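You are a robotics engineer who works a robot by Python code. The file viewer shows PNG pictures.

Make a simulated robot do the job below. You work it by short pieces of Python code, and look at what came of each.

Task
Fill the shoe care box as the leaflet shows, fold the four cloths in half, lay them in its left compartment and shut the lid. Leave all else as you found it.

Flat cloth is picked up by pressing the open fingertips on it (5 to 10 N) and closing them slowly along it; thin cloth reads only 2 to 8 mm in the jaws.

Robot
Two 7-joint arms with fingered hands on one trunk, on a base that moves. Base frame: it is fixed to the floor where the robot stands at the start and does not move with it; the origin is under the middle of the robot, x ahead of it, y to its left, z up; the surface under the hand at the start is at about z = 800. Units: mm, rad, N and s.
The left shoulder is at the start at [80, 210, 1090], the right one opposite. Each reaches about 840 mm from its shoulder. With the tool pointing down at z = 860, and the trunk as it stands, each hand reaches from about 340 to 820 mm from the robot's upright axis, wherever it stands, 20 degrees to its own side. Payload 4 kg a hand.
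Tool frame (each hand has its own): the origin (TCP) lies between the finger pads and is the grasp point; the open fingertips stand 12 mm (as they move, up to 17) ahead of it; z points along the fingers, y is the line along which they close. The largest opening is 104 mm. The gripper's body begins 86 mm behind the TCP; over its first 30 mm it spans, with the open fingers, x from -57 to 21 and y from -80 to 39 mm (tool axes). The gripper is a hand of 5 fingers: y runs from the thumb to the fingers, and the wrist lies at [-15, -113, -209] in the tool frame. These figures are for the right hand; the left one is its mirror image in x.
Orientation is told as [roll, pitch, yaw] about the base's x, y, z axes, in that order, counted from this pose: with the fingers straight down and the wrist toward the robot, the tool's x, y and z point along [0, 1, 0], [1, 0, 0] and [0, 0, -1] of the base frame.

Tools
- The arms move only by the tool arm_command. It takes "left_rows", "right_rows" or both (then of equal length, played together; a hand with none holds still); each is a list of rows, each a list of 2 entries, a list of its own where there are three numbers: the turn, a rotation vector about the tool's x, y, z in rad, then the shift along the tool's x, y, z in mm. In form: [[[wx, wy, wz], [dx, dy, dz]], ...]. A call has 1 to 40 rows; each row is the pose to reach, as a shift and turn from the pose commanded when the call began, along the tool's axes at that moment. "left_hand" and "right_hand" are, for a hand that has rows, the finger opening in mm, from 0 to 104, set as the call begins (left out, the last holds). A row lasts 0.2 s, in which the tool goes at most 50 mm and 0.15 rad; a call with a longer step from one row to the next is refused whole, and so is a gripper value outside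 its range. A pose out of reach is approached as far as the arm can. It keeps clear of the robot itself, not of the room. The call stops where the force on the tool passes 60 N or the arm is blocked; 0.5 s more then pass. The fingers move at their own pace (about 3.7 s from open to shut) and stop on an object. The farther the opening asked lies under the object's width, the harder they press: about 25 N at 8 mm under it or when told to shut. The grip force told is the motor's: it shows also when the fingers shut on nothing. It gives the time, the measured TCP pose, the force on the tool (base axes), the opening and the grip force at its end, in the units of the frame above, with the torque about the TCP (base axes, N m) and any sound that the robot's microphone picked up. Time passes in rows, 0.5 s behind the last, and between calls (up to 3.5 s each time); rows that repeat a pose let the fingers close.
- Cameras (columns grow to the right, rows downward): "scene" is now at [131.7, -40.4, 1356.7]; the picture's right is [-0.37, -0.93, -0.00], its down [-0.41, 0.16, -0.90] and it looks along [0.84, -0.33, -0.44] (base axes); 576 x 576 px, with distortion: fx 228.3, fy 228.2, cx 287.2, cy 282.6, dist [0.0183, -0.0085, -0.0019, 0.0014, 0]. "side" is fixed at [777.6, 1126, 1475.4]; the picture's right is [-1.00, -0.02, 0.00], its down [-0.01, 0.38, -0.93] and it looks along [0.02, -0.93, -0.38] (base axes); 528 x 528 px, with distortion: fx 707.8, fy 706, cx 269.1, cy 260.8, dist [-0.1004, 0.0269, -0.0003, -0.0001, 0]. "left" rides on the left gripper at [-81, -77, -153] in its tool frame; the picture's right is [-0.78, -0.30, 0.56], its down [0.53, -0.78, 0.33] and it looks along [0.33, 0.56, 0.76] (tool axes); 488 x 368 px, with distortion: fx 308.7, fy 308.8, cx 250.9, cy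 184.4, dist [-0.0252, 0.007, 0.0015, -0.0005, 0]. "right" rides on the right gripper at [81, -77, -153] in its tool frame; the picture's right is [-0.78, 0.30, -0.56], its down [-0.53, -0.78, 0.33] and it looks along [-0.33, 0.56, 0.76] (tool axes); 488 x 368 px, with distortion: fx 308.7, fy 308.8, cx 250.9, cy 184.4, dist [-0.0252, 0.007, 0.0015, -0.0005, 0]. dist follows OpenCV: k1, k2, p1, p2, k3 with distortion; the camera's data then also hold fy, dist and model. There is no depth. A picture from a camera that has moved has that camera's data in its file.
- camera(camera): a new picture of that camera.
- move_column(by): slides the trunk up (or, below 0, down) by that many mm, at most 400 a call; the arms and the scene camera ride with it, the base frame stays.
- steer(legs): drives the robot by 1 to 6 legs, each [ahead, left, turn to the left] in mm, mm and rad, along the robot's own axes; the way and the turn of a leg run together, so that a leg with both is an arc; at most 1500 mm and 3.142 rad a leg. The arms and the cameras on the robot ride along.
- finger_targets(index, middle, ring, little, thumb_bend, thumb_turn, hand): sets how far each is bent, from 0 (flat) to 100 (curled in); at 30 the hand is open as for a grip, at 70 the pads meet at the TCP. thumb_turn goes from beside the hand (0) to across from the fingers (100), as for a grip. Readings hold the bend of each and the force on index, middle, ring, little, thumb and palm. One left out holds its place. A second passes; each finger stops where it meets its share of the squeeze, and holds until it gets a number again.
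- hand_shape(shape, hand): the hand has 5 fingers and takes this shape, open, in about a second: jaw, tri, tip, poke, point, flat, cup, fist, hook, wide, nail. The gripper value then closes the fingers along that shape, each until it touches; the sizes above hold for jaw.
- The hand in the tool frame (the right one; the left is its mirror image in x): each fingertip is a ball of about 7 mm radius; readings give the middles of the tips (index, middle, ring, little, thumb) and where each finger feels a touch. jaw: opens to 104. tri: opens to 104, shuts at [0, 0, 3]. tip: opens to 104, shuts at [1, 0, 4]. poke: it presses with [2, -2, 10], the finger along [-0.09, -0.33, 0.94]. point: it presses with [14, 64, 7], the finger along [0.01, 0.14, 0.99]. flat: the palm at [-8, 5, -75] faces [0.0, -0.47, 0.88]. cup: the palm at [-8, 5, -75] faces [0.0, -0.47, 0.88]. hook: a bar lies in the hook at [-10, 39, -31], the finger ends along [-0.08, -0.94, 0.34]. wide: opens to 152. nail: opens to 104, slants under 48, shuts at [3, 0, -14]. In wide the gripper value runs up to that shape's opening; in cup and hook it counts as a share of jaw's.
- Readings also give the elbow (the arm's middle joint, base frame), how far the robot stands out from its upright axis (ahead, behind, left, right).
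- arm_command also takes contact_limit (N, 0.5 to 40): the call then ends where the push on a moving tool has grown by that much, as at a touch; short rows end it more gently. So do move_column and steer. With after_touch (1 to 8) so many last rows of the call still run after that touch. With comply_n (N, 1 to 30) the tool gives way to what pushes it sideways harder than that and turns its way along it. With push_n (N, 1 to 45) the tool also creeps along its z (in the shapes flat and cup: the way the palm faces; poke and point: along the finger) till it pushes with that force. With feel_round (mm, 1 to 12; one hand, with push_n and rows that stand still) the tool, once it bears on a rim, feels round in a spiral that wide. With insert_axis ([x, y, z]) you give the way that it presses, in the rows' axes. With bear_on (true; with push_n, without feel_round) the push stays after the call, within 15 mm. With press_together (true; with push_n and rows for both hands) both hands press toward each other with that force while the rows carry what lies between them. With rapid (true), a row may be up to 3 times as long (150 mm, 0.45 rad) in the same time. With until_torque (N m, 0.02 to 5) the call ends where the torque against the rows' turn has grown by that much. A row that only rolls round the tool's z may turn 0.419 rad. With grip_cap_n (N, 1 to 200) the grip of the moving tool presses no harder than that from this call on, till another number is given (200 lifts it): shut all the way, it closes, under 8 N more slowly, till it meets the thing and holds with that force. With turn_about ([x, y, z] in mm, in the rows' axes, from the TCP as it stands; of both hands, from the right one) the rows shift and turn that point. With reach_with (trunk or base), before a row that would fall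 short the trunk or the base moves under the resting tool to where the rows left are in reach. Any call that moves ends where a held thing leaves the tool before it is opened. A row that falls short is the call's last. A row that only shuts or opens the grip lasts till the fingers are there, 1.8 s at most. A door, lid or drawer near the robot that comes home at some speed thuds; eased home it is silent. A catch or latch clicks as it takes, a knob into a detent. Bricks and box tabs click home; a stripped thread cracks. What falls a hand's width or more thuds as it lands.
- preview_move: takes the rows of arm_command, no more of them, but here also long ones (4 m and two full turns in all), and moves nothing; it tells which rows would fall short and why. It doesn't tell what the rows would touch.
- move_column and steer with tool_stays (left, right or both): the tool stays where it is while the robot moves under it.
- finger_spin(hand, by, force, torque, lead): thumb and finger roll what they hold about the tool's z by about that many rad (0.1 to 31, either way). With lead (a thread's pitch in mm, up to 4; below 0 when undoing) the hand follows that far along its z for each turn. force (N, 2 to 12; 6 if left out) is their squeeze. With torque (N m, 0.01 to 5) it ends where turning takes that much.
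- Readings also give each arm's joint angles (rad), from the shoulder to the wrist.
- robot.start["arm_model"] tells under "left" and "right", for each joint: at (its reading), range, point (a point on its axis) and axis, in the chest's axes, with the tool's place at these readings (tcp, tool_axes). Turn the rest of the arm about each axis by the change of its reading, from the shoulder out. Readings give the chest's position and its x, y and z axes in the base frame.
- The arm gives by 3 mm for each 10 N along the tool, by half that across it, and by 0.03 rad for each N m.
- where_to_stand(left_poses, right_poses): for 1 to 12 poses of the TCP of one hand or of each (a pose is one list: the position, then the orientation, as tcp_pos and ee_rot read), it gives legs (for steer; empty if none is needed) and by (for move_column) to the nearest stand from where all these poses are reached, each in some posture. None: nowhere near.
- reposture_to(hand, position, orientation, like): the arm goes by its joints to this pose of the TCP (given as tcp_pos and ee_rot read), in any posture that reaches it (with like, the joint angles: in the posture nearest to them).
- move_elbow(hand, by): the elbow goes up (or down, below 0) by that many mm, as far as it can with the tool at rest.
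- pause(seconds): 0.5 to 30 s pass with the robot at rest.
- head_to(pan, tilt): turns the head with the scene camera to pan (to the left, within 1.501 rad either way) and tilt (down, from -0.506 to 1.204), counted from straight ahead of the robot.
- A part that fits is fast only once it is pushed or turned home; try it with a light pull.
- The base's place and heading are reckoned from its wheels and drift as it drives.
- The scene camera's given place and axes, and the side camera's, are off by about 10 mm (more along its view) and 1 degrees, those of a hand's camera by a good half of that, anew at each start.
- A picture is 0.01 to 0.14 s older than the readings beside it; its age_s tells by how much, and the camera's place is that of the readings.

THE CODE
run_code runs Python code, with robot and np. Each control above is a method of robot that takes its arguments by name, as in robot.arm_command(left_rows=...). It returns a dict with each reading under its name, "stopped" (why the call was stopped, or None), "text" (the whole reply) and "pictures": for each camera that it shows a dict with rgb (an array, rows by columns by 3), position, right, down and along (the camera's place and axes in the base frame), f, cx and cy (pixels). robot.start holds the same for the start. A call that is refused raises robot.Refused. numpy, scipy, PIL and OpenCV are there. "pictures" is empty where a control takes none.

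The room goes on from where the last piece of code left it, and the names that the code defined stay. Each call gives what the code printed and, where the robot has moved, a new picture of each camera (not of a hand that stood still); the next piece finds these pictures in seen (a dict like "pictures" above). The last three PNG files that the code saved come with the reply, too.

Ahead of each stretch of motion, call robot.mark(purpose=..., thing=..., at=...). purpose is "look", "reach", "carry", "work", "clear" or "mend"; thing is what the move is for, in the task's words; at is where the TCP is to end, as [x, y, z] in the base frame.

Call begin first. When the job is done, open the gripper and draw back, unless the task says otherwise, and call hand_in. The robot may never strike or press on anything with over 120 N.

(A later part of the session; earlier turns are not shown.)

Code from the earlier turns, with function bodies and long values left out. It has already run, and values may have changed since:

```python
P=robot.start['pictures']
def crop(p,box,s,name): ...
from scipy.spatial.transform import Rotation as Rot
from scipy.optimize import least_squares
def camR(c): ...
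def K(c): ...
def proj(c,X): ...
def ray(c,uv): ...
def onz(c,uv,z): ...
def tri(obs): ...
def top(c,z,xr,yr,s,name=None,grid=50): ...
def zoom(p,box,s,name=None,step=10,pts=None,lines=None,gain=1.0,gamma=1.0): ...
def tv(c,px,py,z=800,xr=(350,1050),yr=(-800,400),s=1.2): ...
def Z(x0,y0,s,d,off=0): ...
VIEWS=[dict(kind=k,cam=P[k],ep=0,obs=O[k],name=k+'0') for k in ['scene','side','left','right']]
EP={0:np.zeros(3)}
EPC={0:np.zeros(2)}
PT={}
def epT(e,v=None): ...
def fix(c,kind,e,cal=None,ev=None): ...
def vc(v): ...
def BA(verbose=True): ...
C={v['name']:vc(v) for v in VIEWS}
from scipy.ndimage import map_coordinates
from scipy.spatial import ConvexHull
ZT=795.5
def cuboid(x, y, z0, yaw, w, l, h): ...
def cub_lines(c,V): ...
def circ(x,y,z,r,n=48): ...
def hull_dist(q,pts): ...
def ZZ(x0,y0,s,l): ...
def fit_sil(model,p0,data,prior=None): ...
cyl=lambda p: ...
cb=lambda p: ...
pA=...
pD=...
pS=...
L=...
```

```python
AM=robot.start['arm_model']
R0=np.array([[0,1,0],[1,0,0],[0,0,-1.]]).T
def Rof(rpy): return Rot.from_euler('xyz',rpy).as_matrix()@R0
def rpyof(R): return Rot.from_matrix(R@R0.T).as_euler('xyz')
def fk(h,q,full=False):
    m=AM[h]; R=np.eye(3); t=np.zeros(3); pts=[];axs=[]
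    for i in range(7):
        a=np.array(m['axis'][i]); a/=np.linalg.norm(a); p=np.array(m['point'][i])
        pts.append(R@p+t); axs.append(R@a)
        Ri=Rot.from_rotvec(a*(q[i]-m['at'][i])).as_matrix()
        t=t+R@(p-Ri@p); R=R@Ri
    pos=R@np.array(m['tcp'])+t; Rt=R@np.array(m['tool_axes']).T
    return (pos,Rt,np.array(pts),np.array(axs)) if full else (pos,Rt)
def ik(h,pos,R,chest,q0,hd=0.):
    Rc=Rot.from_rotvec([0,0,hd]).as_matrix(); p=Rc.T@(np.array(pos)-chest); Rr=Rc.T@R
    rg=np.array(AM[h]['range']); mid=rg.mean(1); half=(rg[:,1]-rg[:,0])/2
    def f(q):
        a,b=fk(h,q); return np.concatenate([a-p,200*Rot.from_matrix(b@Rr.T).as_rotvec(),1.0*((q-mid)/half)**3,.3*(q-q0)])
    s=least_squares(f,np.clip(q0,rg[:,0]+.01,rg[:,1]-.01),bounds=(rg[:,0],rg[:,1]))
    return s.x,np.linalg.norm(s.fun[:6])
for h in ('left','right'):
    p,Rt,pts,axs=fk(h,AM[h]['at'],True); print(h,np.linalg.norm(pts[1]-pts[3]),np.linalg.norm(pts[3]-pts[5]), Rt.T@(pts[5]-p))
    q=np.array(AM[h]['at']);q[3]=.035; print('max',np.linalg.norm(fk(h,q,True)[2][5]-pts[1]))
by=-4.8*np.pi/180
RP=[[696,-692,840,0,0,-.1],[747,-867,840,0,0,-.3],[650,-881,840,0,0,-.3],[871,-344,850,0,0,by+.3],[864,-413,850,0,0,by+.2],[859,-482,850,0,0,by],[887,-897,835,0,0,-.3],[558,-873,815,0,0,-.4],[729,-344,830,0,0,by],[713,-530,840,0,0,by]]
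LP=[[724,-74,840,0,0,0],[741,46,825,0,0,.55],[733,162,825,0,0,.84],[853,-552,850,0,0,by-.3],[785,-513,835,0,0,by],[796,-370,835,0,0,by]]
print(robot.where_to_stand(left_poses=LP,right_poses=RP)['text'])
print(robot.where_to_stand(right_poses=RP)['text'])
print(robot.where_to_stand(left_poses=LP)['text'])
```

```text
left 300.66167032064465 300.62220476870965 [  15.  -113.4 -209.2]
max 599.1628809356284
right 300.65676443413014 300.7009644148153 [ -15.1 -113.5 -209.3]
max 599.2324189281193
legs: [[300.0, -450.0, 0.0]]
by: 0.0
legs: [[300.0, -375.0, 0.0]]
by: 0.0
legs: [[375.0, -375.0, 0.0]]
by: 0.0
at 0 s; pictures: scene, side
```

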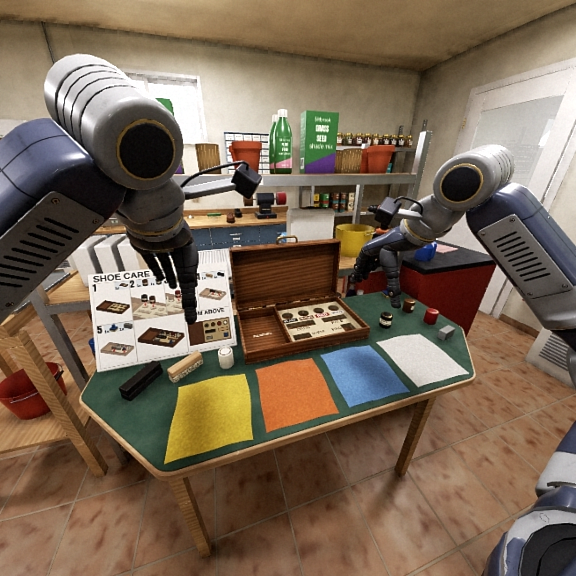

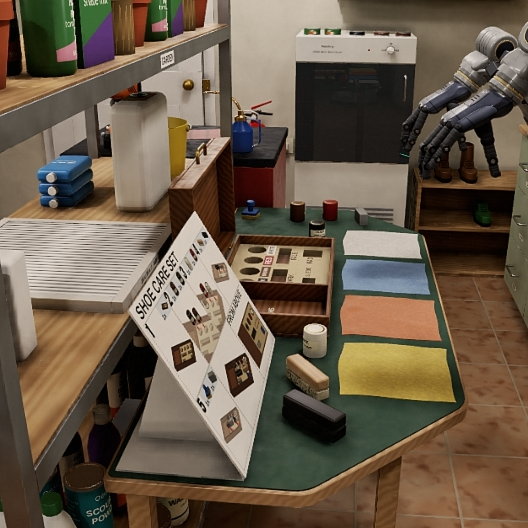

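```python
print('legs',onz(C['scene0'],(205,553),0),onz(C['scene0'],(401,473),0))
robot.mark(purpose='look',thing='table edge and shoe care box',at=[463.9,-368.3,1135.0])
r=robot.head_to(pan=0.0,tilt=0.85)
print(r['text'])
s1=robot.camera(camera='scene')['pictures']['scene']
zoom(s1,(0,0,576,576),2,'a.png',step=50,gamma=.8)
```

```text
legs [587.4 120.1   0. ] [ 507.6 -807.7    0. ]
clock: 1.3
left_tcp_pos: [493.8, -22.3, 1172.7]
left_ee_rot: [0.003, 0.002, 0.002]
left_wrist_force: [0.1, -0.8, -0.1]
left_ft_torque: [0.11, 0.0, 0.04]
left_opening: 103.6
left_grasp_force: 0.0
left_shape: jaw
left_bend: [30.0, 30.0, 30.0, 30.0, 30.0, 97.0]
left_finger forces: [0.1, 0.1, 0.0, 0.1, 0.0, 0.0]
left_fingertips: [[-6.3, 58.3, 2.2], [11.3, 58.1, 3.5], [28.5, 59.6, 0.4], [43.4, 56.7, -18.8], [-1.1, -59.2, 1.6]]
left_joint angles: [0.016, 1.979, -0.969, 1.213, 1.1, -2.014, 1.019]
left_elbow: [360.0, 231.0, 1199.0]
right_tcp_pos: [463.7, -367.8, 1135.1]
right_ee_rot: [0.007, 0.005, 0.0]
right_wrist_force: [0.2, 0.1, 0.5]
right_ft_torque: [0.0, 0.07, -0.02]
right_opening: 103.6
right_grasp_force: 0.0
right_shape: jaw
right_bend: [30.0, 30.0, 30.0, 30.0, 30.0, 97.0]
right_finger forces: [0.0, 0.0, 0.0, 0.0, 0.0, 0.0]
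right_fingertips: [[5.8, 57.8, 2.9], [-10.7, 59.3, 4.0], [-28.0, 59.1, -0.3], [-43.0, 57.9, -19.1], [0.4, -59.4, 1.7]]
right_joint angles: [1.239, 1.773, -0.777, 1.515, 1.532, -1.758, 0.328]
right_elbow: [164.0, -495.0, 1137.0]
trunk travel left (down, up): [-465.0, 375.0]
robot x, y, heading: [-5.3, -3.1, 0.003]
stands out: [570.0, 270.0, 300.0, 560.0]
chest position: [2.9, -1.4, 1090.4]
chest axes: [[1.0, 0.0, -0.0026], [0.0, 1.0, 0.0013], [0.0026, -0.0013, 1.0]]
head pan, tilt: [0.0, 0.85]
at 1 s; pictures: scene, side, a.png
```

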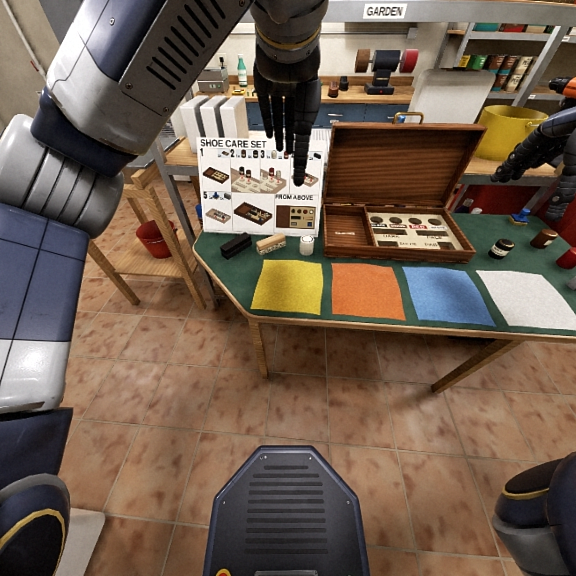

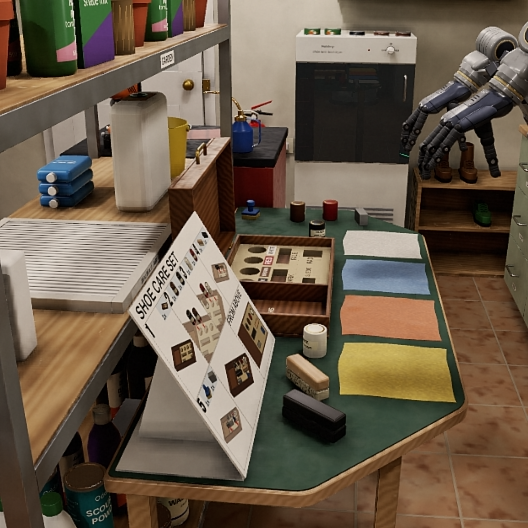

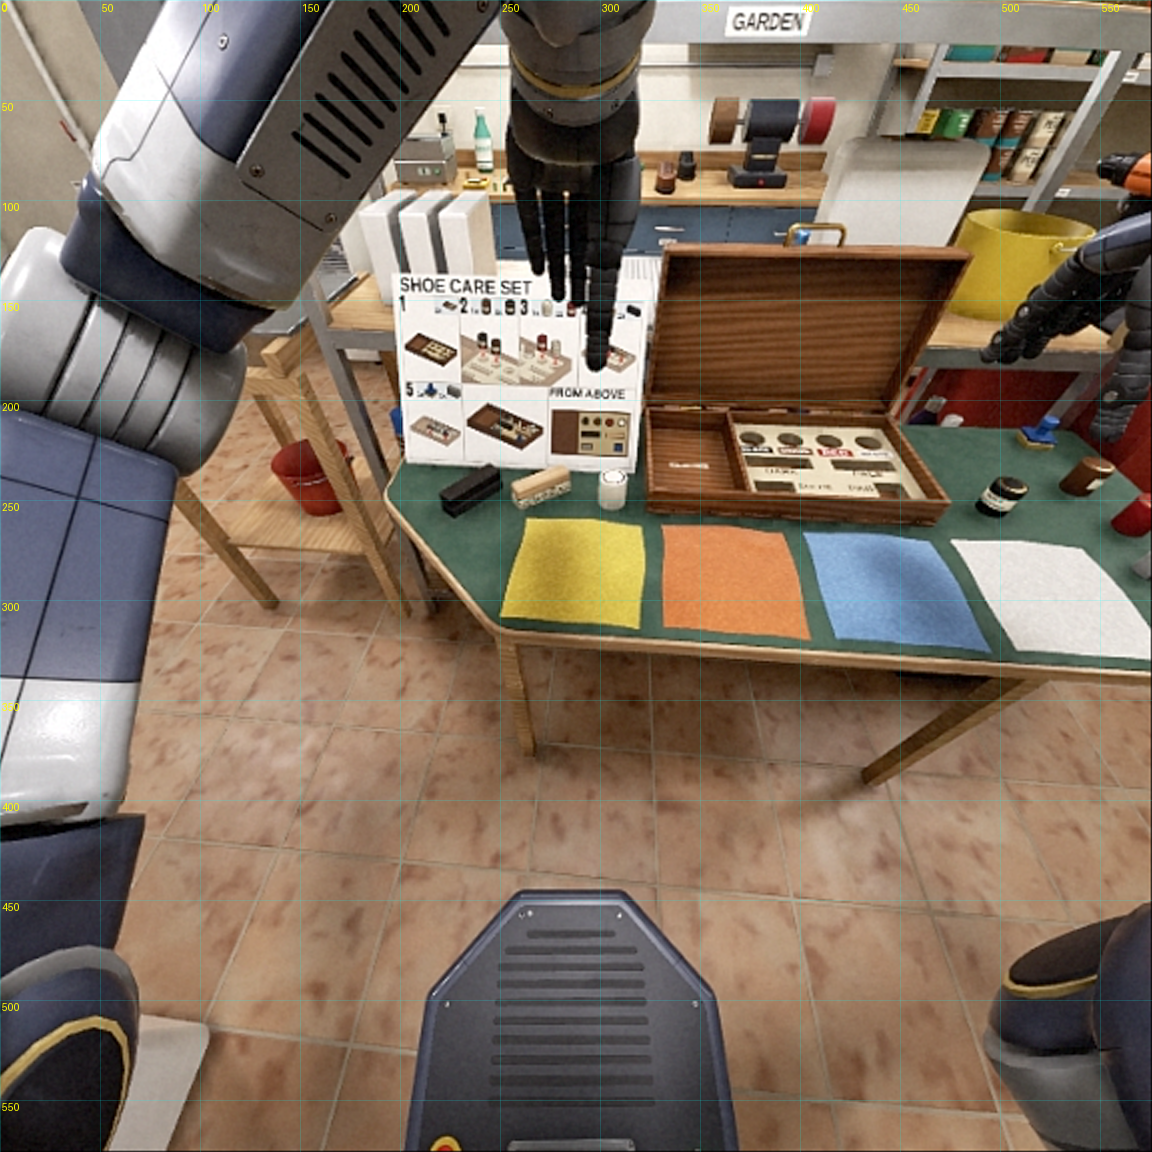

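```python
c=fix(s1,'scene',0)
for z in (200,300,400): print(z,onz(c,(287,446),z),onz(c,(215,497),z),onz(c,(287,575),z))
print(onz(c,(287,575),800))
qR=np.array(AM['right']['at']); qL=np.array(AM['left']['at'])
np.set_printoptions(precision=2)
for bx,byy in ((260,-430),):
    chest=np.array([bx+8,byy,1090.4])
    for h,PP,q0 in (('right',RP,qR),('left',LP,qL)):
        for p in PP:
            q,e=ik(h,p[:3],Rof(p[3:]),chest,q0,by)
            f_=fk(h,q,True)
            print(h,p[:3],round(p[5],2),q,round(e,1),'elbow',np.round(f_[2][3]+[0,0,1090]),'d',round(np.linalg.norm(f_[2][5]-f_[2][1])))
np.set_printoptions(precision=1)
```

```text
200 [247.3  -9.  200. ] [101.2 246.1 200. ] [-74.9  -6.4 200. ]
300 [236.3  -8.8 300. ] [103.4 223.2 300. ] [-56.8  -6.5 300. ]
400 [225.3  -8.6 400. ] [105.6 200.4 400. ] [-38.8  -6.5 400. ]
[ 33.5  -6.7 800. ]
right [696, -692, 840] -0.1 [ 1.19  1.26 -1.58  2.1   0.78 -1.32  0.94] 0.0 elbow [ 165. -481.  999.] d 263
right [747, -867, 840] -0.3 [ 1.31  1.1  -1.29  1.68  0.84 -1.29  0.45] 0.0 elbow [ 128. -470.  951.] d 370
right [650, -881, 840] -0.3 [ 1.41  0.63 -0.87  1.94  0.63 -1.64  0.01] 0.0 elbow [  89. -376.  841.] d 305
right [871, -344, 850] 0.22 [-0.15  1.34 -1.27  0.99  0.75 -1.24  0.84] 0.0 elbow [ 368. -183. 1017.] d 509
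right [864, -413, 850] 0.12 [ 0.05  1.33 -1.33  1.2   0.75 -1.3   0.94] 0.0 elbow [ 366. -243. 1014.] d 473
right [859, -482, 850] -0.08 [ 0.21  1.34 -1.4   1.33  0.74 -1.38  1.11] 0.0 elbow [ 358. -290. 1021.] d 447
right [887, -897, 835] -0.3 [ 0.86  1.25 -1.16  1.01  0.9  -1.1   0.29] 0.0 elbow [ 248. -434.  988.] d 506
right [558, -873, 815] -0.4 [ 1.18  0.2  -0.26  2.18  0.41 -1.8  -0.39] 0.0 elbow [  89. -249.  793.] d 241
right [729, -344, 830] -0.08 [-0.13  1.42 -1.59  1.49  0.78 -1.58  1.63] 0.0 elbow [ 374. -189. 1046.] d 415
right [713, -530, 840] -0.08 [ 0.54  1.4  -1.63  1.98  0.75 -1.51  1.46] 0.0 elbow [ 321. -377. 1040.] d 295
left [724, -74, 840] 0 [ 1.39  0.64 -0.9   1.96  0.69 -1.63 -0.04] 0.0 elbow [ 93. 381. 842.] d 302
left [741, 46, 825] 0.55 [ 1.19  0.62 -0.56  1.73  0.3  -1.59  0.13] 0.0 elbow [127. 363. 835.] d 359
left [733, 162, 825] 0.84 [ 1.19  0.76 -0.42  1.43  0.2  -1.49  0.19] 0.0 elbow [142. 394. 860.] d 426
left [853, -552, 850] -0.38 [ 0.05  1.31 -1.3   1.18  0.77 -1.25  0.82] 0.0 elbow [ 365.  244. 1009.] d 476
left [785, -513, 835] -0.08 [ 0.14  1.38 -1.53  1.51  0.74 -1.47  1.39] 0.0 elbow [ 366.  273. 1032.] d 409
left [796, -370, 835] -0.08 [ 0.63  1.33 -1.55  1.78  0.75 -1.38  1.18] 0.0 elbow [ 301.  399. 1018.] d 346
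at 1 s; pictures: none, as the robot has not moved
```

```python
ST={'r':r}; LOG=[]; CUR={'ep':0}
def upd(r):
    ST['r']=r; LOG.append({k:v for k,v in r.items() if k not in('pictures','text')}); return r
def pose(h):
    r=ST['r']; return np.array(r[h+'_tcp_pos'],float),Rof(r[h+'_ee_rot'])
def brief(r,hs=('left','right')):
    print('t',r['clock'],'stopped',r['stopped'],'base',r['robot x, y, heading'],'chest',r['chest position'])
    for h in hs:
        print(' ',h,r[h+'_tcp_pos'],r[h+'_ee_rot'],'F',r[h+'_wrist_force'],'T',r[h+'_ft_torque'],'open',r[h+'_opening'],'grip',r[h+'_grasp_force'],r[h+'_shape'],'ff',r[h+'_finger forces'])
        print('    tips',r[h+'_fingertips'],'q',r[h+'_joint angles'],'elb',r[h+'_elbow'])
    known=('clock','left_','right_','trunk travel','robot x','stands out','chest ','head pan')
    for l in r['text'].split('\n'):
        if not l.startswith(known) or 'touch' in l: print('  >',l)
robot.mark(purpose='reach',thing='shoe care items on the table',at=[668,-835,1135])
r=upd(robot.steer(legs=[[258,-416,-0.087]]))
CUR['ep']=1; EP[1]=np.zeros(3); EPC[1]=np.array(r['robot x, y, heading'][:2])
brief(r); print(r['pictures'].keys())
```

```text
t 5.5 stopped None base [239.2, -419.8, -0.075] chest [242.1, -420.0, 1090.4]
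  left [729.6, -480.2, 1172.7] [0.003, 0.004, -0.079] F [0.0, 0.1, 0.2] T [0.14, -0.09, -0.18] open 103.6 grip 0.0 jaw ff [0.1, 0.1, 0.0, 0.0, 0.0, 0.0]
    tips [[-6.3, 58.3, 2.2], [11.3, 58.1, 3.5], [28.5, 59.6, 0.4], [43.4, 56.7, -18.8], [-1.1, -59.2, 1.6]] q [0.016, 1.979, -0.969, 1.215, 1.1, -2.014, 1.019] elb [616.0, -217.0, 1199.0]
  right [672.1, -822.4, 1135.0] [0.007, 0.004, -0.08] F [-0.8, 0.1, 1.9] T [0.1, 0.05, 0.07] open 103.6 grip 0.0 jaw ff [0.1, 0.0, 0.0, 0.0, 0.0, 0.0]
    tips [[5.8, 57.8, 2.9], [-10.7, 59.3, 4.0], [-28.0, 59.1, -0.3], [-43.0, 57.9, -19.1], [0.4, -59.4, 1.7]] q [1.108, 1.663, -0.616, 1.515, 1.347, -1.925, 0.304] elb [404.0, -917.0, 1102.0]
dict_keys([])
at 5 s; pictures: scene, right, left, side
```

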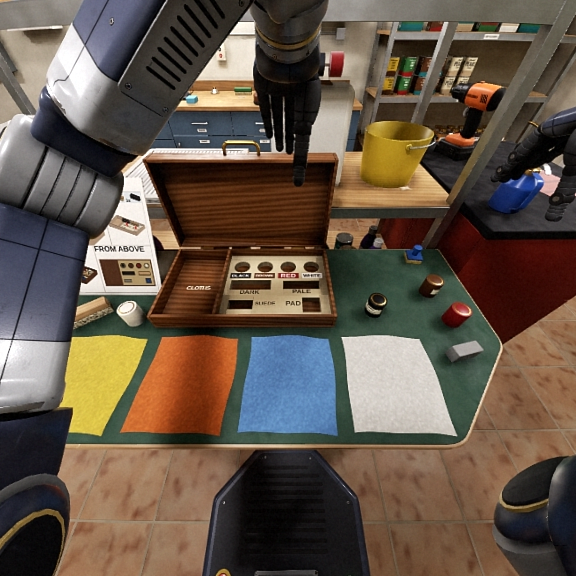

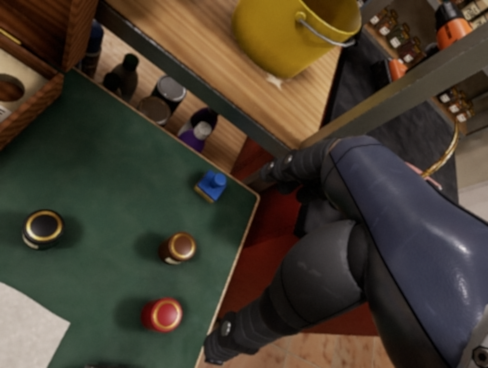

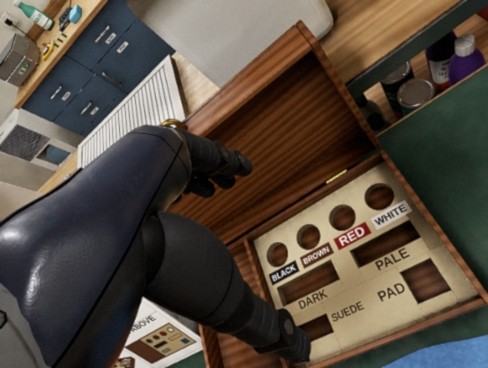

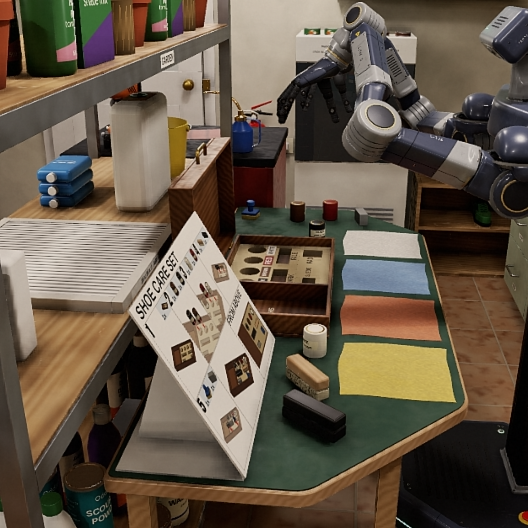

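```python
def addview(kind,cam,name,sig=.5):
    for v in VIEWS:
        if v['name']==name: return v
    v=dict(kind=kind,cam=cam,ep=CUR['ep'],obs={},name=name,sig=sig); VIEWS.append(v); return v
def V(name): return [v for v in VIEWS if v['name']==name][0]
def lin(rgb): return (rgb/255.)**2.2
def gray(c): return lin(c['rgb']).mean(2)
def edge_pts(c,X,N,rng,G=None,sign=1,minc=.05):
    # X 3D points, N 3D normals (outward); returns offset (mm) of half-level edge (outside brighter if sign=1)
    G=gray(c) if G is None else G
    ts=np.linspace(-rng,rng,41); uv=proj(c,X[:,None,:]+ts[None,:,None]*N[:,None,:])
    ok=(uv[...,0].min(1)>1)&(uv[...,1].min(1)>1)&(uv[...,0].max(1)<G.shape[1]-2)&(uv[...,1].max(1)<G.shape[0]-2)
    I=map_coordinates(G,[uv[...,1],uv[...,0]],order=3,mode='nearest')*sign
    d=np.diff(I,axis=1); tm=(ts[1:]+ts[:-1])/2; out=np.full(len(X),np.nan)
    for i in range(len(X)):
        if not ok[i]: continue
        k=d[i].argmax(); 
        if k<2 or k>len(tm)-3: continue
        a=k;b=k
        while a>0 and d[i,a-1]>.3*d[i,k]: a-=1
        while b<len(tm)-1 and d[i,b+1]>.3*d[i,k]: b+=1
        w=d[i,a:b+1]
        if w.sum()<minc: continue
        out[i]=(w*tm[a:b+1]).sum()/w.sum()
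    return out
def fit_circle(c,ctr,rad,rng=6,sign=1,G=None,minc=.05,fixr=False):
    ctr=np.array(ctr,float); a=np.linspace(0,2*np.pi,48,endpoint=False); N=np.stack([np.cos(a),np.sin(a),0*a],1)
    for it,g in enumerate((rng,max(4,rng*.6),3.5)):
        o=edge_pts(c,ctr+rad*N,N,g,G,sign,minc); m=~np.isnan(o)
        if m.sum()<16: return None
        s=least_squares(lambda p:N[m,:2]@p[:2]+(0 if fixr else p[2])-o[m],[0,0,0],loss='cauchy',f_scale=.5)
        ctr[:2]+=s.x[:2]; rad+=s.x[2]
    return ctr,rad,int((np.abs(s.fun)<.8).sum()),float(np.median(np.abs(s.fun)))
def fit_rect(c,ctr,w,l,yaw,rng=6,sign=1,G=None,minc=.05):
    ctr=np.array(ctr,float)
    for it,g in enumerate((rng,max(4,rng*.6),3.5)):
        ex=np.array([np.cos(yaw),np.sin(yaw),0]); ey=np.array([-np.sin(yaw),np.cos(yaw),0]); X=[];N=[];J=[];S=[]
        for sg in (1,-1):
            for t in np.linspace(-l/2+5,l/2-5,14): X.append(ctr+sg*w/2*ex+t*ey);N.append(sg*ex);J.append([sg*ex[0],sg*ex[1],.5,0,-sg*t]);S.append(sg)
            for t in np.linspace(-w/2+5,w/2-5,8): X.append(ctr+sg*l/2*ey+t*ex);N.append(sg*ey);J.append([sg*ey[0],sg*ey[1],0,.5,sg*t]);S.append(2*sg)
        X,N,J,S=map(np.array,(X,N,J,S)); o=edge_pts(c,X,N,g,G,sign,minc); m=~np.isnan(o)
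        if min((m&(S==k)).sum() for k in (1,-1,2,-2))<3: return None
        s=least_squares(lambda p:J[m]@p-o[m],np.zeros(5),loss='cauchy',f_scale=.5)
        ctr[:2]+=s.x[:2]; w+=s.x[2]; l+=s.x[3]; yaw+=s.x[4]
    return ctr,w,l,yaw,int((np.abs(s.fun)<.8).sum()),float(np.median(np.abs(s.fun)))
RECT={'Dc':(33,113),'Ac':(30,103),'Sc':(27,64),'Pc':(45,44)}
for k in RECT: PT[k]=np.mean([PT[k[0]+e] for e in ('fl','fr','nl','nr')],0)
BY=np.radians(-4.8)
def boxobs(v,names=('hK','hB','hR','hW','Dc','Ac','Sc','Pc'),rng=6,shift=(0,0),store=True):
    c=vc(v); sh=np.array([*shift,0])
    for n in names:
        if n[0]=='h':
            f=fit_circle(c,PT[n]+sh,23,rng); good=f is not None and f[2]>=30
            if f is not None: print(v['name'],n,np.round(f[0]-PT[n],1)[:2],'dia %.1f'%(2*f[1]),f[2],'%.2f'%f[3],good)
        else:
            f=fit_rect(c,PT[n]+sh,*RECT[n],BY,rng); good=f is not None and f[4]>=32
            if f is not None: print(v['name'],n,np.round(f[0]-PT[n],1)[:2],'%.1f x %.1f yaw %.2f'%(f[1],f[2],np.degrees(f[3])),f[4],'%.2f'%f[5],good)
        if good and store: v['obs'][n]=proj(c,f[0])
for k in ('scene','left','right'): addview(k,seen[k],k+'1')
CUR['ep']=0; addview('scene',s1,'scene0b'); CUR['ep']=1
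boxobs(V('right0'),('hK','hB','hR','Dc','Sc','Pc')); boxobs(V('scene0'),('hK','hB','hR','hW','Dc','Ac','Sc')); boxobs(V('side0'),('hB','hR','hW','Ac','Pc'))
allp=np.array(list(PT.values()))
zoom(seen['left'],(240,150,488,368),5,'a.png',pts=proj(vc(V('left1')),allp),step=20)
zoom(seen['scene'],(100,230,500,450),3.5,'b.png',pts=proj(vc(V('scene1')),allp),step=20)
zoom(seen['right'],(0,60,260,368),4,'c.png',pts=proj(vc(V('right1')),allp),step=20)
```

```text
right0 hK [-0.6  1. ] dia 46.7 43 0.14 True
right0 hB [0.4 0.1] dia 46.7 44 0.14 True
right0 hR [-0.   0.2] dia 46.8 45 0.20 True
right0 Dc [-0.4  0.8] 34.8 x 113.8 yaw -4.92 43 0.07 True
right0 Sc [-0.4  0.3] 29.4 x 65.2 yaw -4.89 44 0.06 True
right0 Pc [-0.5  0.8] 47.3 x 47.4 yaw -4.89 44 0.09 True
scene0 hK [0.4 1.2] dia 47.7 39 0.20 True
scene0 hB [1.5 0.1] dia 46.7 42 0.22 True
scene0 hR [1.  0.3] dia 46.7 43 0.13 True
scene0 hW [1.5 0.1] dia 48.0 48 0.12 True
scene0 Dc [-0.2  0.5] 34.3 x 114.4 yaw -5.57 40 0.28 True
scene0 Ac [0.6 0.8] 30.7 x 104.1 yaw -4.41 40 0.21 True
scene0 Sc [1.  0.3] 29.5 x 66.3 yaw -4.63 42 0.27 True
side0 hB [ 0.5 -0.8] dia 47.7 45 0.18 True
side0 hR [ 0.3 -0.5] dia 47.5 43 0.17 True
side0 hW [-0.4 -0.9] dia 48.6 44 0.19 True
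side0 Ac [ 0.2 -1.1] 31.3 x 105.6 yaw -4.27 43 0.15 True
side0 Pc [-0.4  0. ] 47.9 x 46.4 yaw -5.91 43 0.21 True
at 5 s; pictures: a.png, b.png, c.png
```

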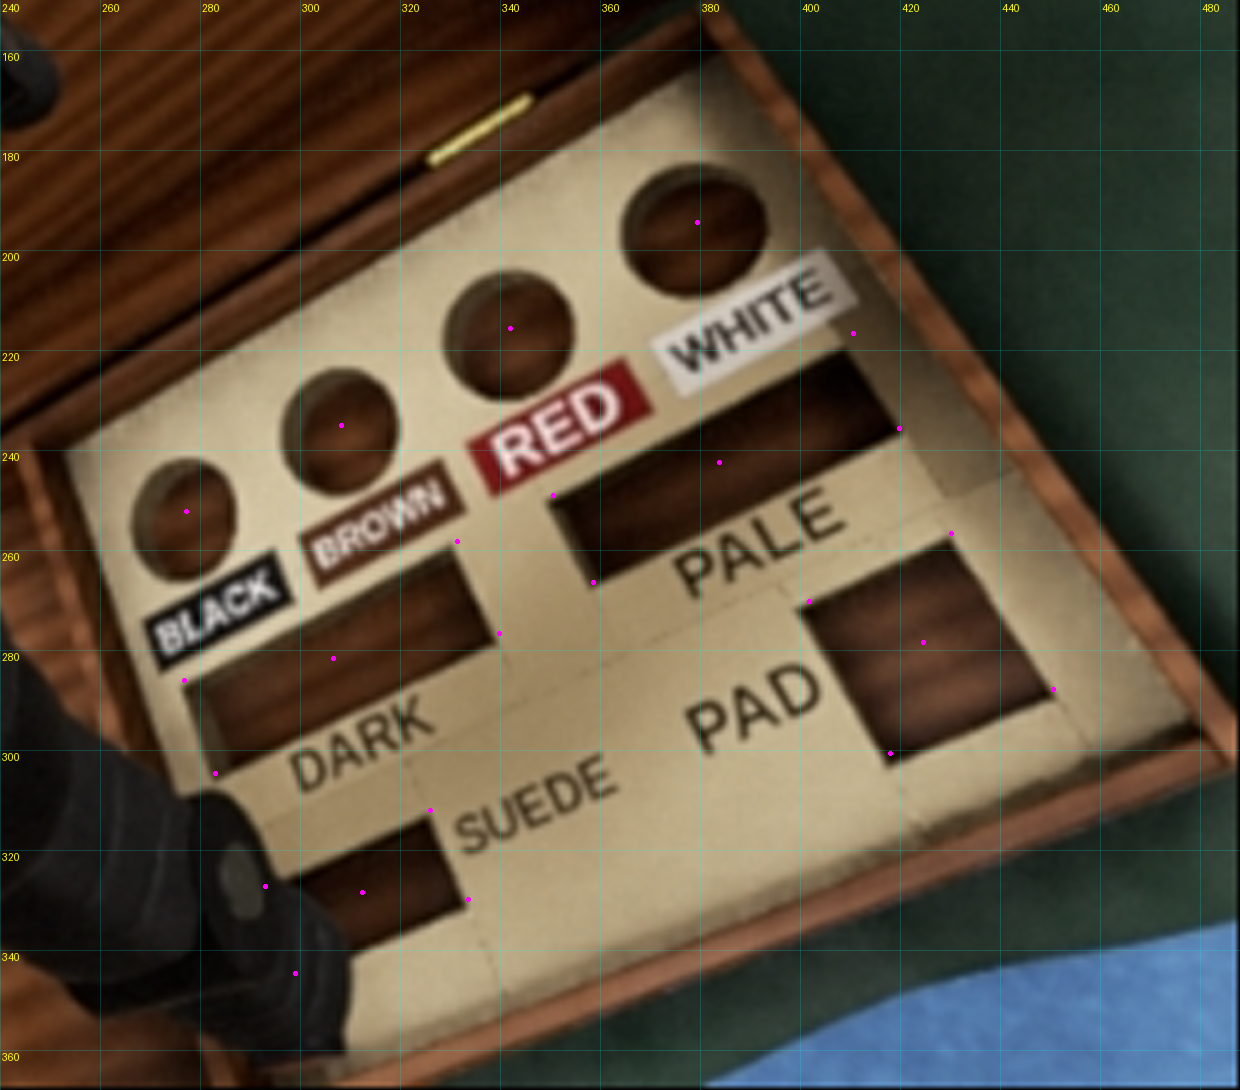

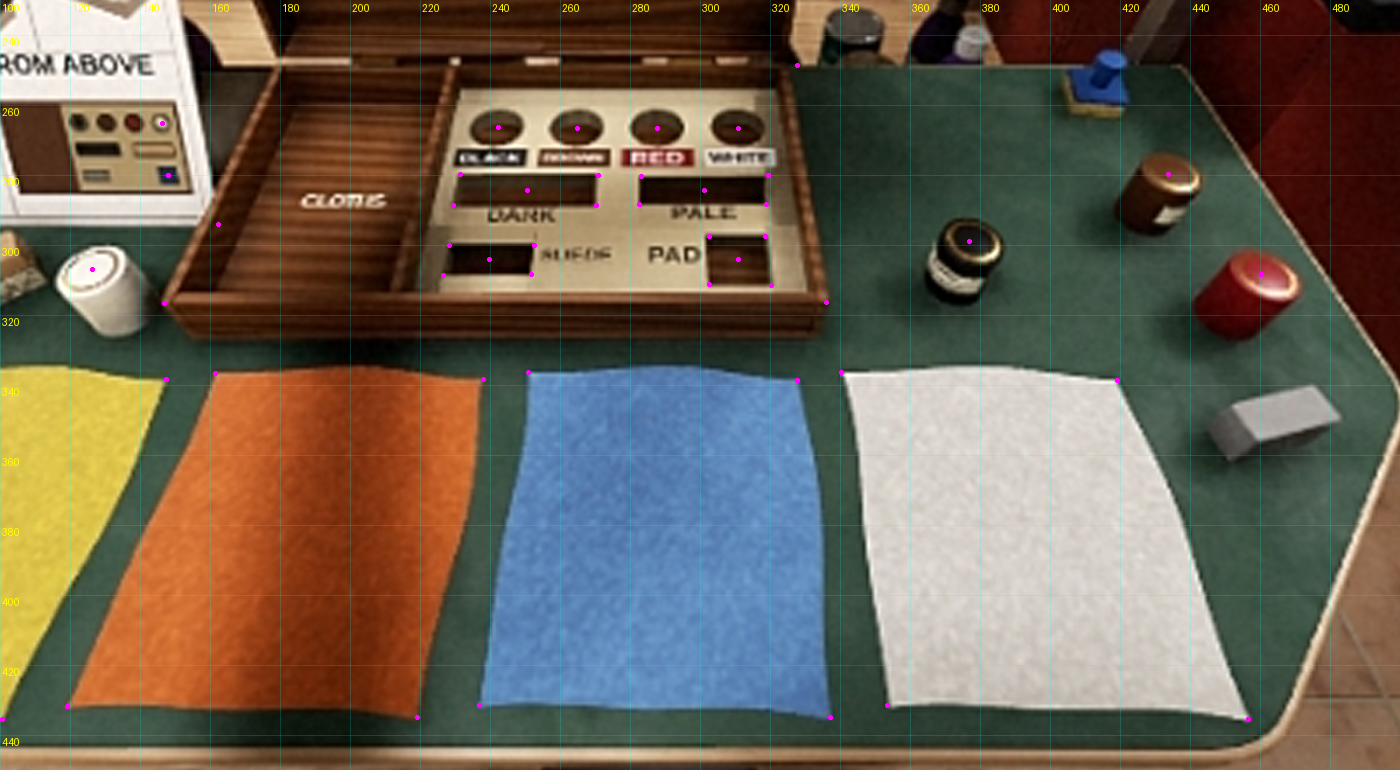

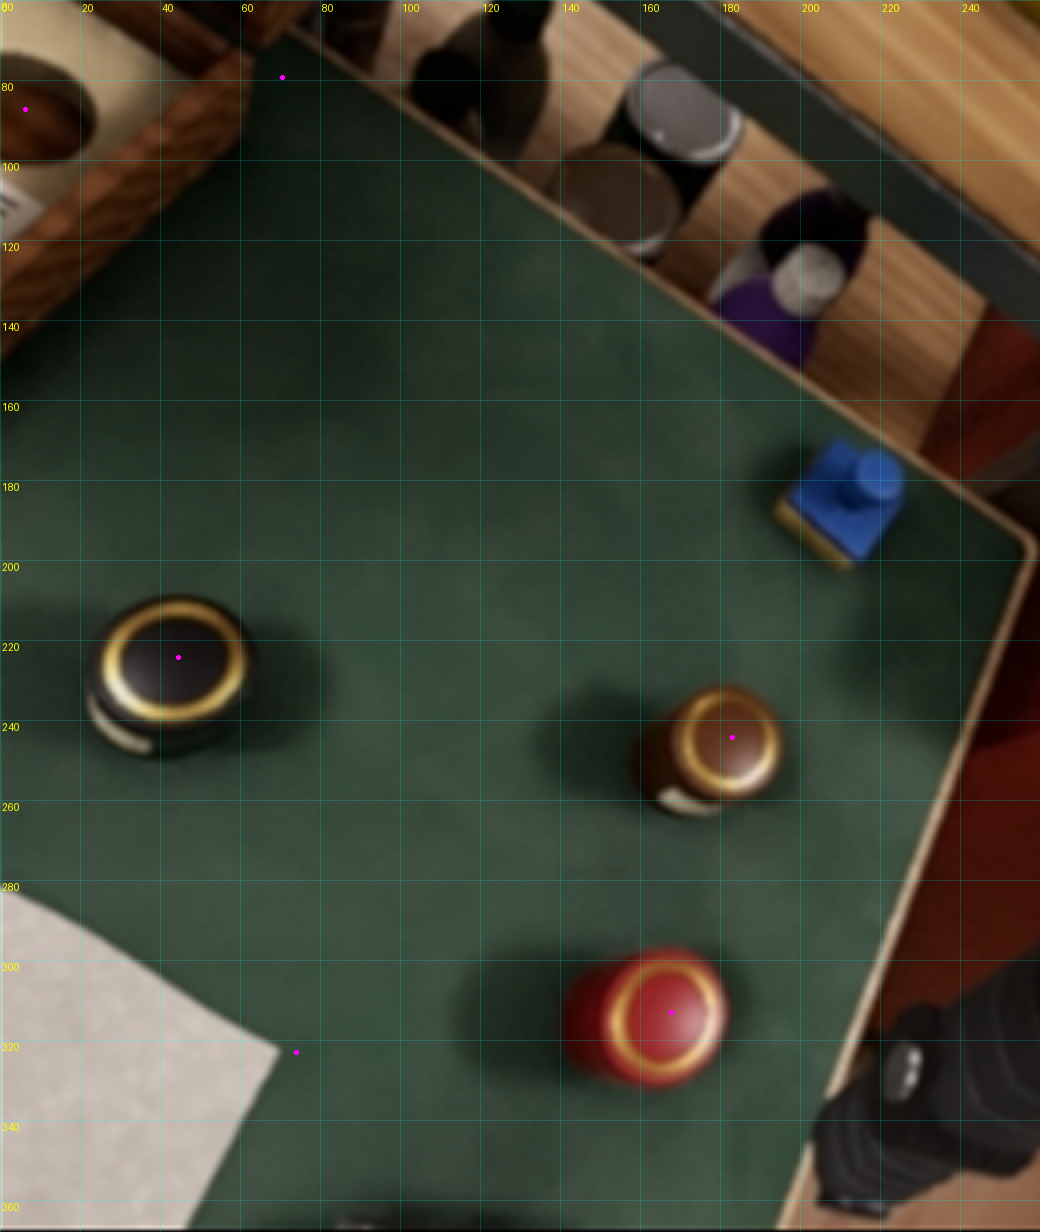

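```python
boxobs(V('left1'),('hK','hB','hR','hW','Dc','Ac','Pc')); boxobs(V('scene1')); boxobs(V('scene0b'),('hK','hB','hR','hW','Dc','Ac'))
def fit_ring(c,ctr,rad=16.5,rng=6,sign=1):
    G=(c['rgb'][...,:2].astype(float).mean(2))*sign; ctr=np.array(ctr,float)
    a=np.linspace(0,2*np.pi,48,endpoint=False); N=np.stack([np.cos(a),np.sin(a),0*a],1)
    for g in (rng,3.5,3):
        ts=np.linspace(-g,g,41); uv=proj(c,(ctr+rad*N)[:,None,:]+ts[None,:,None]*N[:,None,:])
        I=map_coordinates(G,[uv[...,1],uv[...,0]],order=3,mode='nearest'); k=I.argmax(1); m=(k>1)&(k<39)&((I.max(1)-np.maximum(I[:,0],I[:,-1]))>6)
        if m.sum()<12: return None
        s=least_squares(lambda p:N[m,:2]@p[:2]+p[2]-ts[k][m],[0,0,0],loss='cauchy',f_scale=.4); ctr[:2]+=s.x[:2]; rad+=s.x[2]
    return ctr,rad,int((np.abs(s.fun)<.7).sum())
def ringobs(v,n,sign=1,sh=(0,0),store=True):
    c=vc(v); f=fit_ring(c,PT[n]+[*sh,0],sign=sign); print(v['name'],n,None if f is None else (f[0]-PT[n],round(f[1],1),f[2]))
    if f is not None and f[2]>=24 and store: v['obs'][n]=proj(c,f[0])
for n in ('jK','jB','jR'): ringobs(V('right1'),n)
ringobs(V('right0'),'jW',-1); ringobs(V('left0'),'jW',-1)
V('right1')['obs'].update(Z(0,60,4,{'Wfr':(281,1048),'kP':(879,473)}))
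V('scene1')['obs'].update(Z(100,230,3.5,{'Yfr':(166,379),'Ofl':(214,372),'Ofr':(482,379),'Onl':(68,707),'Onr':(417,717),'Bfl':(527,372),'Bfr':(798,380),'Bnl':(480,706),'Bnr':(830,717),'Wfl':(842,372),'Wfr':(1117,380),'Wnl':(888,706),'Wnr':(1249,719),'jW':(91,271),'jK':(971,242),'jB':(1169,175),'jR':(1263,275),'Lw':(161,123),'Lb':(168,175),'kP':(1111,55)}))
V('side0')['obs'].update(Z(230,190,9,{'kP':(181,97),'jK':(780,287),'jB':(604,114),'jR':(900,104)}))
V('scene0')['obs'].update(Z(370,280,12,{'jK':(197,415),'jB':(473,245),'jR':(746,368)}))
for v in VIEWS:
    for n in list(v['obs']):
        if (n[0] in 'DASP' and len(n)==3) or n[0]=='X' or n=='Lbr': del v['obs'][n]
for n in list(PT):
    if (n[0] in 'DASP' and len(n)==3): del PT[n]
s=BA()
for n in sorted(PT): print(n,PT[n],end='; ')
```

```text
left1 hK [-1.6  2.7] dia 46.9 48 0.18 True
left1 hB [-0.8  2.1] dia 47.1 48 0.12 True
left1 hR [-1.   2.1] dia 47.2 48 0.10 True
left1 hW [-1.1  2.9] dia 47.4 43 0.18 True
left1 Dc [-1.2  2.3] 35.6 x 113.8 yaw -4.79 44 0.07 True
left1 Ac [-1.   2.4] 31.7 x 104.2 yaw -4.82 39 0.06 True
left1 Pc [-1.1  2.3] 47.7 x 47.6 yaw -4.87 44 0.07 True
scene1 hK [1.  1.9] dia 47.6 42 0.21 True
scene1 hB [1.9 1.1] dia 47.7 41 0.25 True
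scene1 hR [1.9 0.9] dia 47.5 42 0.35 True
scene1 hW [1.8 1.2] dia 47.8 38 0.34 True
scene1 Dc [0.6 1.6] 36.9 x 115.0 yaw -4.66 44 0.07 True
scene1 Ac [1.  2.2] 30.9 x 101.7 yaw -4.72 43 0.13 True
scene1 Sc [1.1 0.6] 30.0 x 65.5 yaw -4.47 43 0.14 True
scene1 Pc [0.8 0.7] 49.6 x 48.4 yaw -4.90 44 0.05 True
scene0b hK [ 5.7 -2.4] dia 47.8 40 0.14 True
scene0b hB [ 6.5 -3.1] dia 47.1 40 0.25 True
scene0b hR [ 5.7 -3.8] dia 47.5 38 0.31 True
scene0b hW [ 5.6 -4.2] dia 46.8 47 0.16 True
scene0b Dc [ 4.9 -3.6] 34.2 x 114.0 yaw -4.72 40 0.32 True
right1 jK (array([-1.1,  0.2,  0. ]), np.float64(16.4), 48)
right1 jB (array([-1.4,  1. ,  0. ]), np.float64(16.4), 48)
right1 jR (array([-1.8,  1.6,  0. ]), np.float64(16.4), 48)
right0 jW (array([-0.5, -0.4,  0. ]), np.float64(16.3), 48)
left0 jW (array([-0.3,  0.5,  0. ]), np.float64(16.3), 48)
scene0 29 rms 0.16 []
side0 26 rms 0.17 []
left0 10 rms 0.18 []
right0 16 rms 0.13 []
scene1 28 rms 0.19 []
left1 7 rms 0.08 []
right1 5 rms 0.17 []
scene0b 5 rms 0.10 []
scene [ 5.4  1.7 13.3] [-0.43, -0.21, -0.14]
side [-2.6 -1.2 13.3] [0.09, 0.17, 0.09]
left [-1.6 -1.3  0.8] [0.09, 0.58, -0.02]
right [-0.7 -3.3 -6.7] [-0.27, 0.13, 0.58]
ep 1 [-0.1  1.9] -0.03
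Ac [ 784.4 -507.6  825. ]; Bfl [ 647.8 -368.2  798.4]; Bfr [ 626.5 -556.   798.3]; Bnl [ 450.8 -346.7  798.3]; Bnr [ 430.4 -532.7  798.4]; Dc [ 795.9 -366.5  825. ]; Lb [822.  -87.3 838.9]; Lbr [ 799.1 -120.   802.2]; Lw [843.  -92.2 875.1]; Ofl [ 665.8 -149.5  798.4]; Ofr [ 644.9 -337.   798.6]; Onl [ 469.3 -126.4  798.3]; Onr [ 448.6 -313.8  798.4]; Pc [ 713.6 -525.1  825. ]; Sc [ 729.2 -340.5  825. ]; Wfl [ 629.8 -588.   798.3]; Wfr [ 608.  -774.7  798.5]; Wnl [ 432.8 -564.6  798.3]; Wnr [ 411.5 -752.8  798.3]; Xfr [ 905.3 -610.7  846.3]; Xnl [ 693.5 -129.9  846.6]; Xnr [ 656.6 -579.7  846.7]; Yfl [683.7  69.9 798.3]; Yfr [ 663.4 -117.1  798.3]; Ynl [487.6  91.7 798.4]; Ynr [466.  -94.2 798.3]; hB [ 864.  -408.5  825. ]; hK [ 869.5 -340.1  825. ]; hR [ 858.2 -477.2  825. ]; hW [ 852.1 -545.9  825. ]; jB [ 747.7 -862.4  849. ]; jK [ 696.9 -688.9  850. ]; jR [ 650.9 -876.9  850. ]; jW [723.2 -72.1 851.4]; kP [ 885.7 -881.8  849.1];
at 5 s; pictures: none, as the robot has not moved
```

```python
from scipy.spatial.transform import Slerp
def told(X):
    Re,t=epT(CUR['ep']); return Re.T@(np.array(X,float)-t)
def world(X):
    Re,t=epT(CUR['ep']); return Re@np.array(X,float)+t
def Ry(yaw,pitch=0,roll=0): return Rof([roll,pitch,yaw])
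def dense(p0,R0_,wps,blend=40):
    Ps=[np.array(p0,float)]+[np.array(w[0],float) for w in wps]; Rs=[R0_]
    for w in wps: Rs.append(Rs[-1] if w[1] is None else w[1])
    rv=[Rot.from_matrix(R@R0_.T).as_rotvec() for R in Rs]
    Q=[np.concatenate([p,r*300]) for p,r in zip(Ps,rv)]
    out=[Q[0]]
    for i in range(1,len(Q)-1):
        b=wps[i-1][2] if len(wps[i-1])>2 else blend
        a=Q[i]-Q[i-1]; c=Q[i+1]-Q[i]; la=np.linalg.norm(a); lc=np.linalg.norm(c)
        if la<1e-6 or lc<1e-6: continue
        A=Q[i]-a/la*min(b,la*(.5 if i>1 else .8)); B=Q[i]+c/lc*min(b,lc*(.5 if i<len(Q)-2 else .8))
        for t in np.linspace(0,1,12): out.append((1-t)**2*A+2*t*(1-t)*Q[i]+t*t*B)
    out.append(Q[-1]); return np.array(out)
def sample(D,step=40,n=None,ease=(True,True)):
    d=np.diff(D,axis=0); ds=np.maximum(np.linalg.norm(d[:,:3],axis=1),np.linalg.norm(d[:,3:],axis=1)*1.1)+1e-9
    s=np.concatenate([[0],np.cumsum(ds)]); L=s[-1]
    def prof(n):
        w=np.ones(n)
        for i,f in enumerate((.35,.7)):
            if i<n:
                if ease[0]: w[i]=min(w[i],f)
        for i,f in enumerate((.25,.55,.85)):
            if i<n and ease[1]: w[-1-i]=min(w[-1-i],f)
        return w
    if n is None:
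        n=1
        while L/prof(n).sum()*prof(n).max()>step*prof(n).max(): n+=1
    w=prof(n); u=np.cumsum(w)/w.sum()*L
    return np.stack([np.interp(u,s,D[:,k]) for k in range(6)],1)
def torows(S,p0,R0_):
    return [[(R0_.T@(q[3:]/300)).round(4).tolist(),(R0_.T@(q[:3]-p0)).round(2).tolist()] for q in S]
def rows(h,wps,step=40,n=None,blend=40,hold=0,ease=(True,True),start=None):
    p0,R0_=pose(h) if start is None else start
    rr=torows(sample(dense(p0,R0_,wps,blend),step,n,ease),p0,R0_); return rr+[rr[-1]]*hold
def go(h,wps,step=40,hand=None,n=None,blend=40,hold=0,ease=(True,True),quiet=False,check=True,**kw):
    rr=rows(h,wps,step,n,blend,hold,ease)
    if check:
        pv=robot.preview_move(**{h+'_rows':rr})
        if CUR.get('pvok') is None: print(pv['text'])
        elif CUR['pvok'] not in pv['text']: raise Exception(pv['text'])
    a={h+'_rows':rr}
    if hand is not None: a[h+'_hand']=hand
    r=upd(robot.arm_command(**a,**kw))
    if not quiet: print('rows',len(rr)); brief(r,(h,))
    return r
def go2(wl,wr,step=40,lh=None,rh=None,blend=40,hold=0,check=True,**kw):
    n=max(len(rows('left',wl,step,blend=blend)),len(rows('right',wr,step,blend=blend)))
    a={'left_rows':rows('left',wl,n=n,blend=blend,hold=hold),'right_rows':rows('right',wr,n=n,blend=blend,hold=hold)}
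    if check:
        pv=robot.preview_move(**a)
        if CUR.get('pvok') is None: print(pv['text'])
        elif CUR['pvok'] not in pv['text']: raise Exception(pv['text'])
    if lh is not None: a['left_hand']=lh
    if rh is not None: a['right_hand']=rh
    r=upd(robot.arm_command(**a,**kw)); print('rows',n); brief(r); return r
STILL=[[0,0,0],[0,0,0]]
def grip(h,val,n=1,**kw):
    r=upd(robot.arm_command(**{h+'_rows':[STILL]*n,h+'_hand':val},**kw)); brief(r,(h,)); return r
def mark(p,t,at): robot.mark(purpose=p,thing=t,at=[float(round(x,1)) for x in at])
jK=told(PT['jK']); tgt=np.array([jK[0],jK[1]+2,905])
mark('reach','black polish jar',tgt)
r=upd(robot.hand_shape(shape='tri',hand='right')); brief(r,('right',))
print(robot.preview_move(right_rows=rows('right',[(tgt+[0,-20,60],Ry(-.08)),(tgt,None)]))['text'])
```

```text
t 6.4 stopped None base [239.2, -419.8, -0.075] chest [242.1, -420.1, 1090.4]
  right [672.2, -822.5, 1135.0] [0.007, 0.005, -0.08] F [-0.3, 0.4, 1.4] T [0.07, 0.09, 0.04] open 102.0 grip 0.0 tri ff [0.0, 0.0, 0.1, 0.0, 0.0, 0.0]
    tips [[8.7, 57.5, 3.1], [-9.5, 59.5, 4.1], [-24.6, -7.2, -50.1], [-36.9, -8.6, -56.0], [0.4, -59.4, 1.7]] q [1.107, 1.665, -0.616, 1.515, 1.347, -1.925, 0.304] elb [404.0, -917.0, 1102.0]
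every row is in reach
right fingertips at the last pose, as now bent (base frame): [[755.0, -683.0, 903.0], [754.0, -701.0, 902.0], [687.0, -712.0, 956.0], [684.0, -724.0, 962.0], [637.0, -683.0, 904.0]]
at 6 s; pictures: scene, side
```

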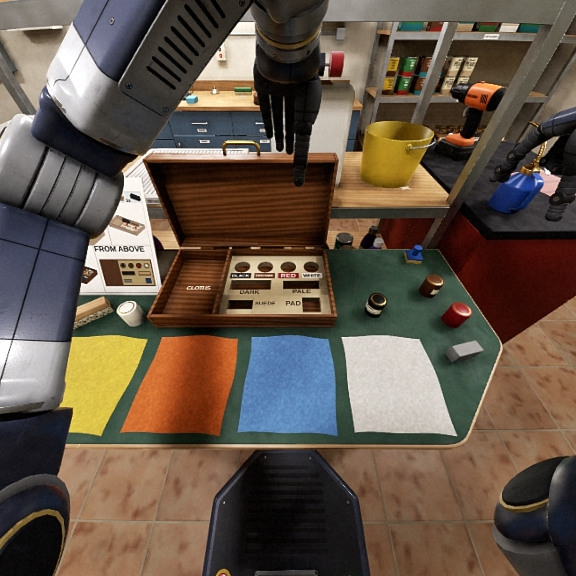

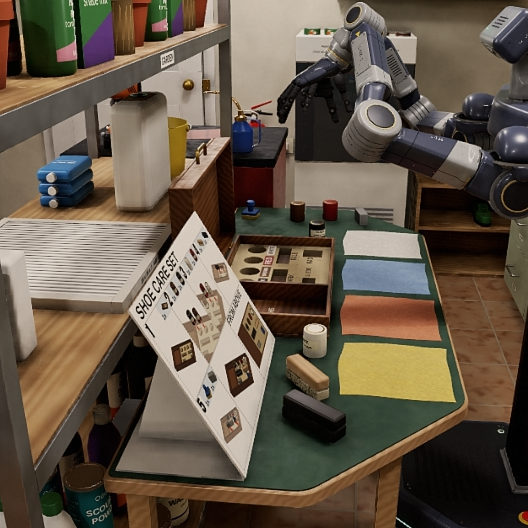

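```python
CUR['pvok']='every row is in reach'
jK=told(PT['jK']); jW=told(PT['jW']); tR=np.array([jK[0],jK[1],900]); tL=np.array([jW[0],jW[1],925])
mark('reach','white polish jar',tL)
r=upd(robot.hand_shape(shape='tri',hand='left'))
mark('reach','black polish jar',tR)
r=go2([(np.array([700,-130,1050]),Ry(0.0),120),(tL,Ry(0.05))],[(tR+[-5,-25,70],Ry(-.08),60),(tR,None)],step=42,lh=72,rh=72)
```

```text
rows 15
t 11.5 stopped None base [239.2, -419.8, -0.075] chest [241.5, -418.3, 1089.5]
  left [722.5, -72.4, 924.9] [-0.002, 0.0, 0.051] F [0.7, -0.7, 1.1] T [0.01, 0.02, 0.15] open 73.2 grip 0.1 tri ff [0.0, 0.1, 0.0, 0.0, 0.1, 0.0]
    tips [[-8.7, 41.9, 4.0], [9.3, 43.4, 4.4], [25.3, -7.4, -55.3], [36.3, -8.2, -62.6], [0.2, -42.5, 3.5]] q [1.456, 1.286, -1.169, 1.911, 1.127, -1.45, 0.438] elb [373.0, 68.0, 998.0]
  right [696.0, -690.4, 900.7] [-0.005, -0.004, -0.08] F [-0.7, 0.0, 1.3] T [-0.04, 0.01, 0.05] open 73.0 grip 0.0 tri ff [0.0, 0.0, 0.1, 0.1, 0.0, 0.0]
    tips [[9.4, 43.3, 3.6], [-8.8, 44.1, 4.9], [-24.9, -7.7, -55.8], [-35.6, -9.4, -60.8], [0.2, -43.7, 3.5]] q [1.093, 1.276, -1.286, 2.025, 0.934, -1.499, 0.782] elb [395.0, -905.0, 997.0]
  > left joints allow a turn about the tool's z of: [2.443, -1.571]
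  > right joints allow a turn about the tool's z of: [2.269, -3.491]
at 11 s; pictures: scene, right, left, side
```

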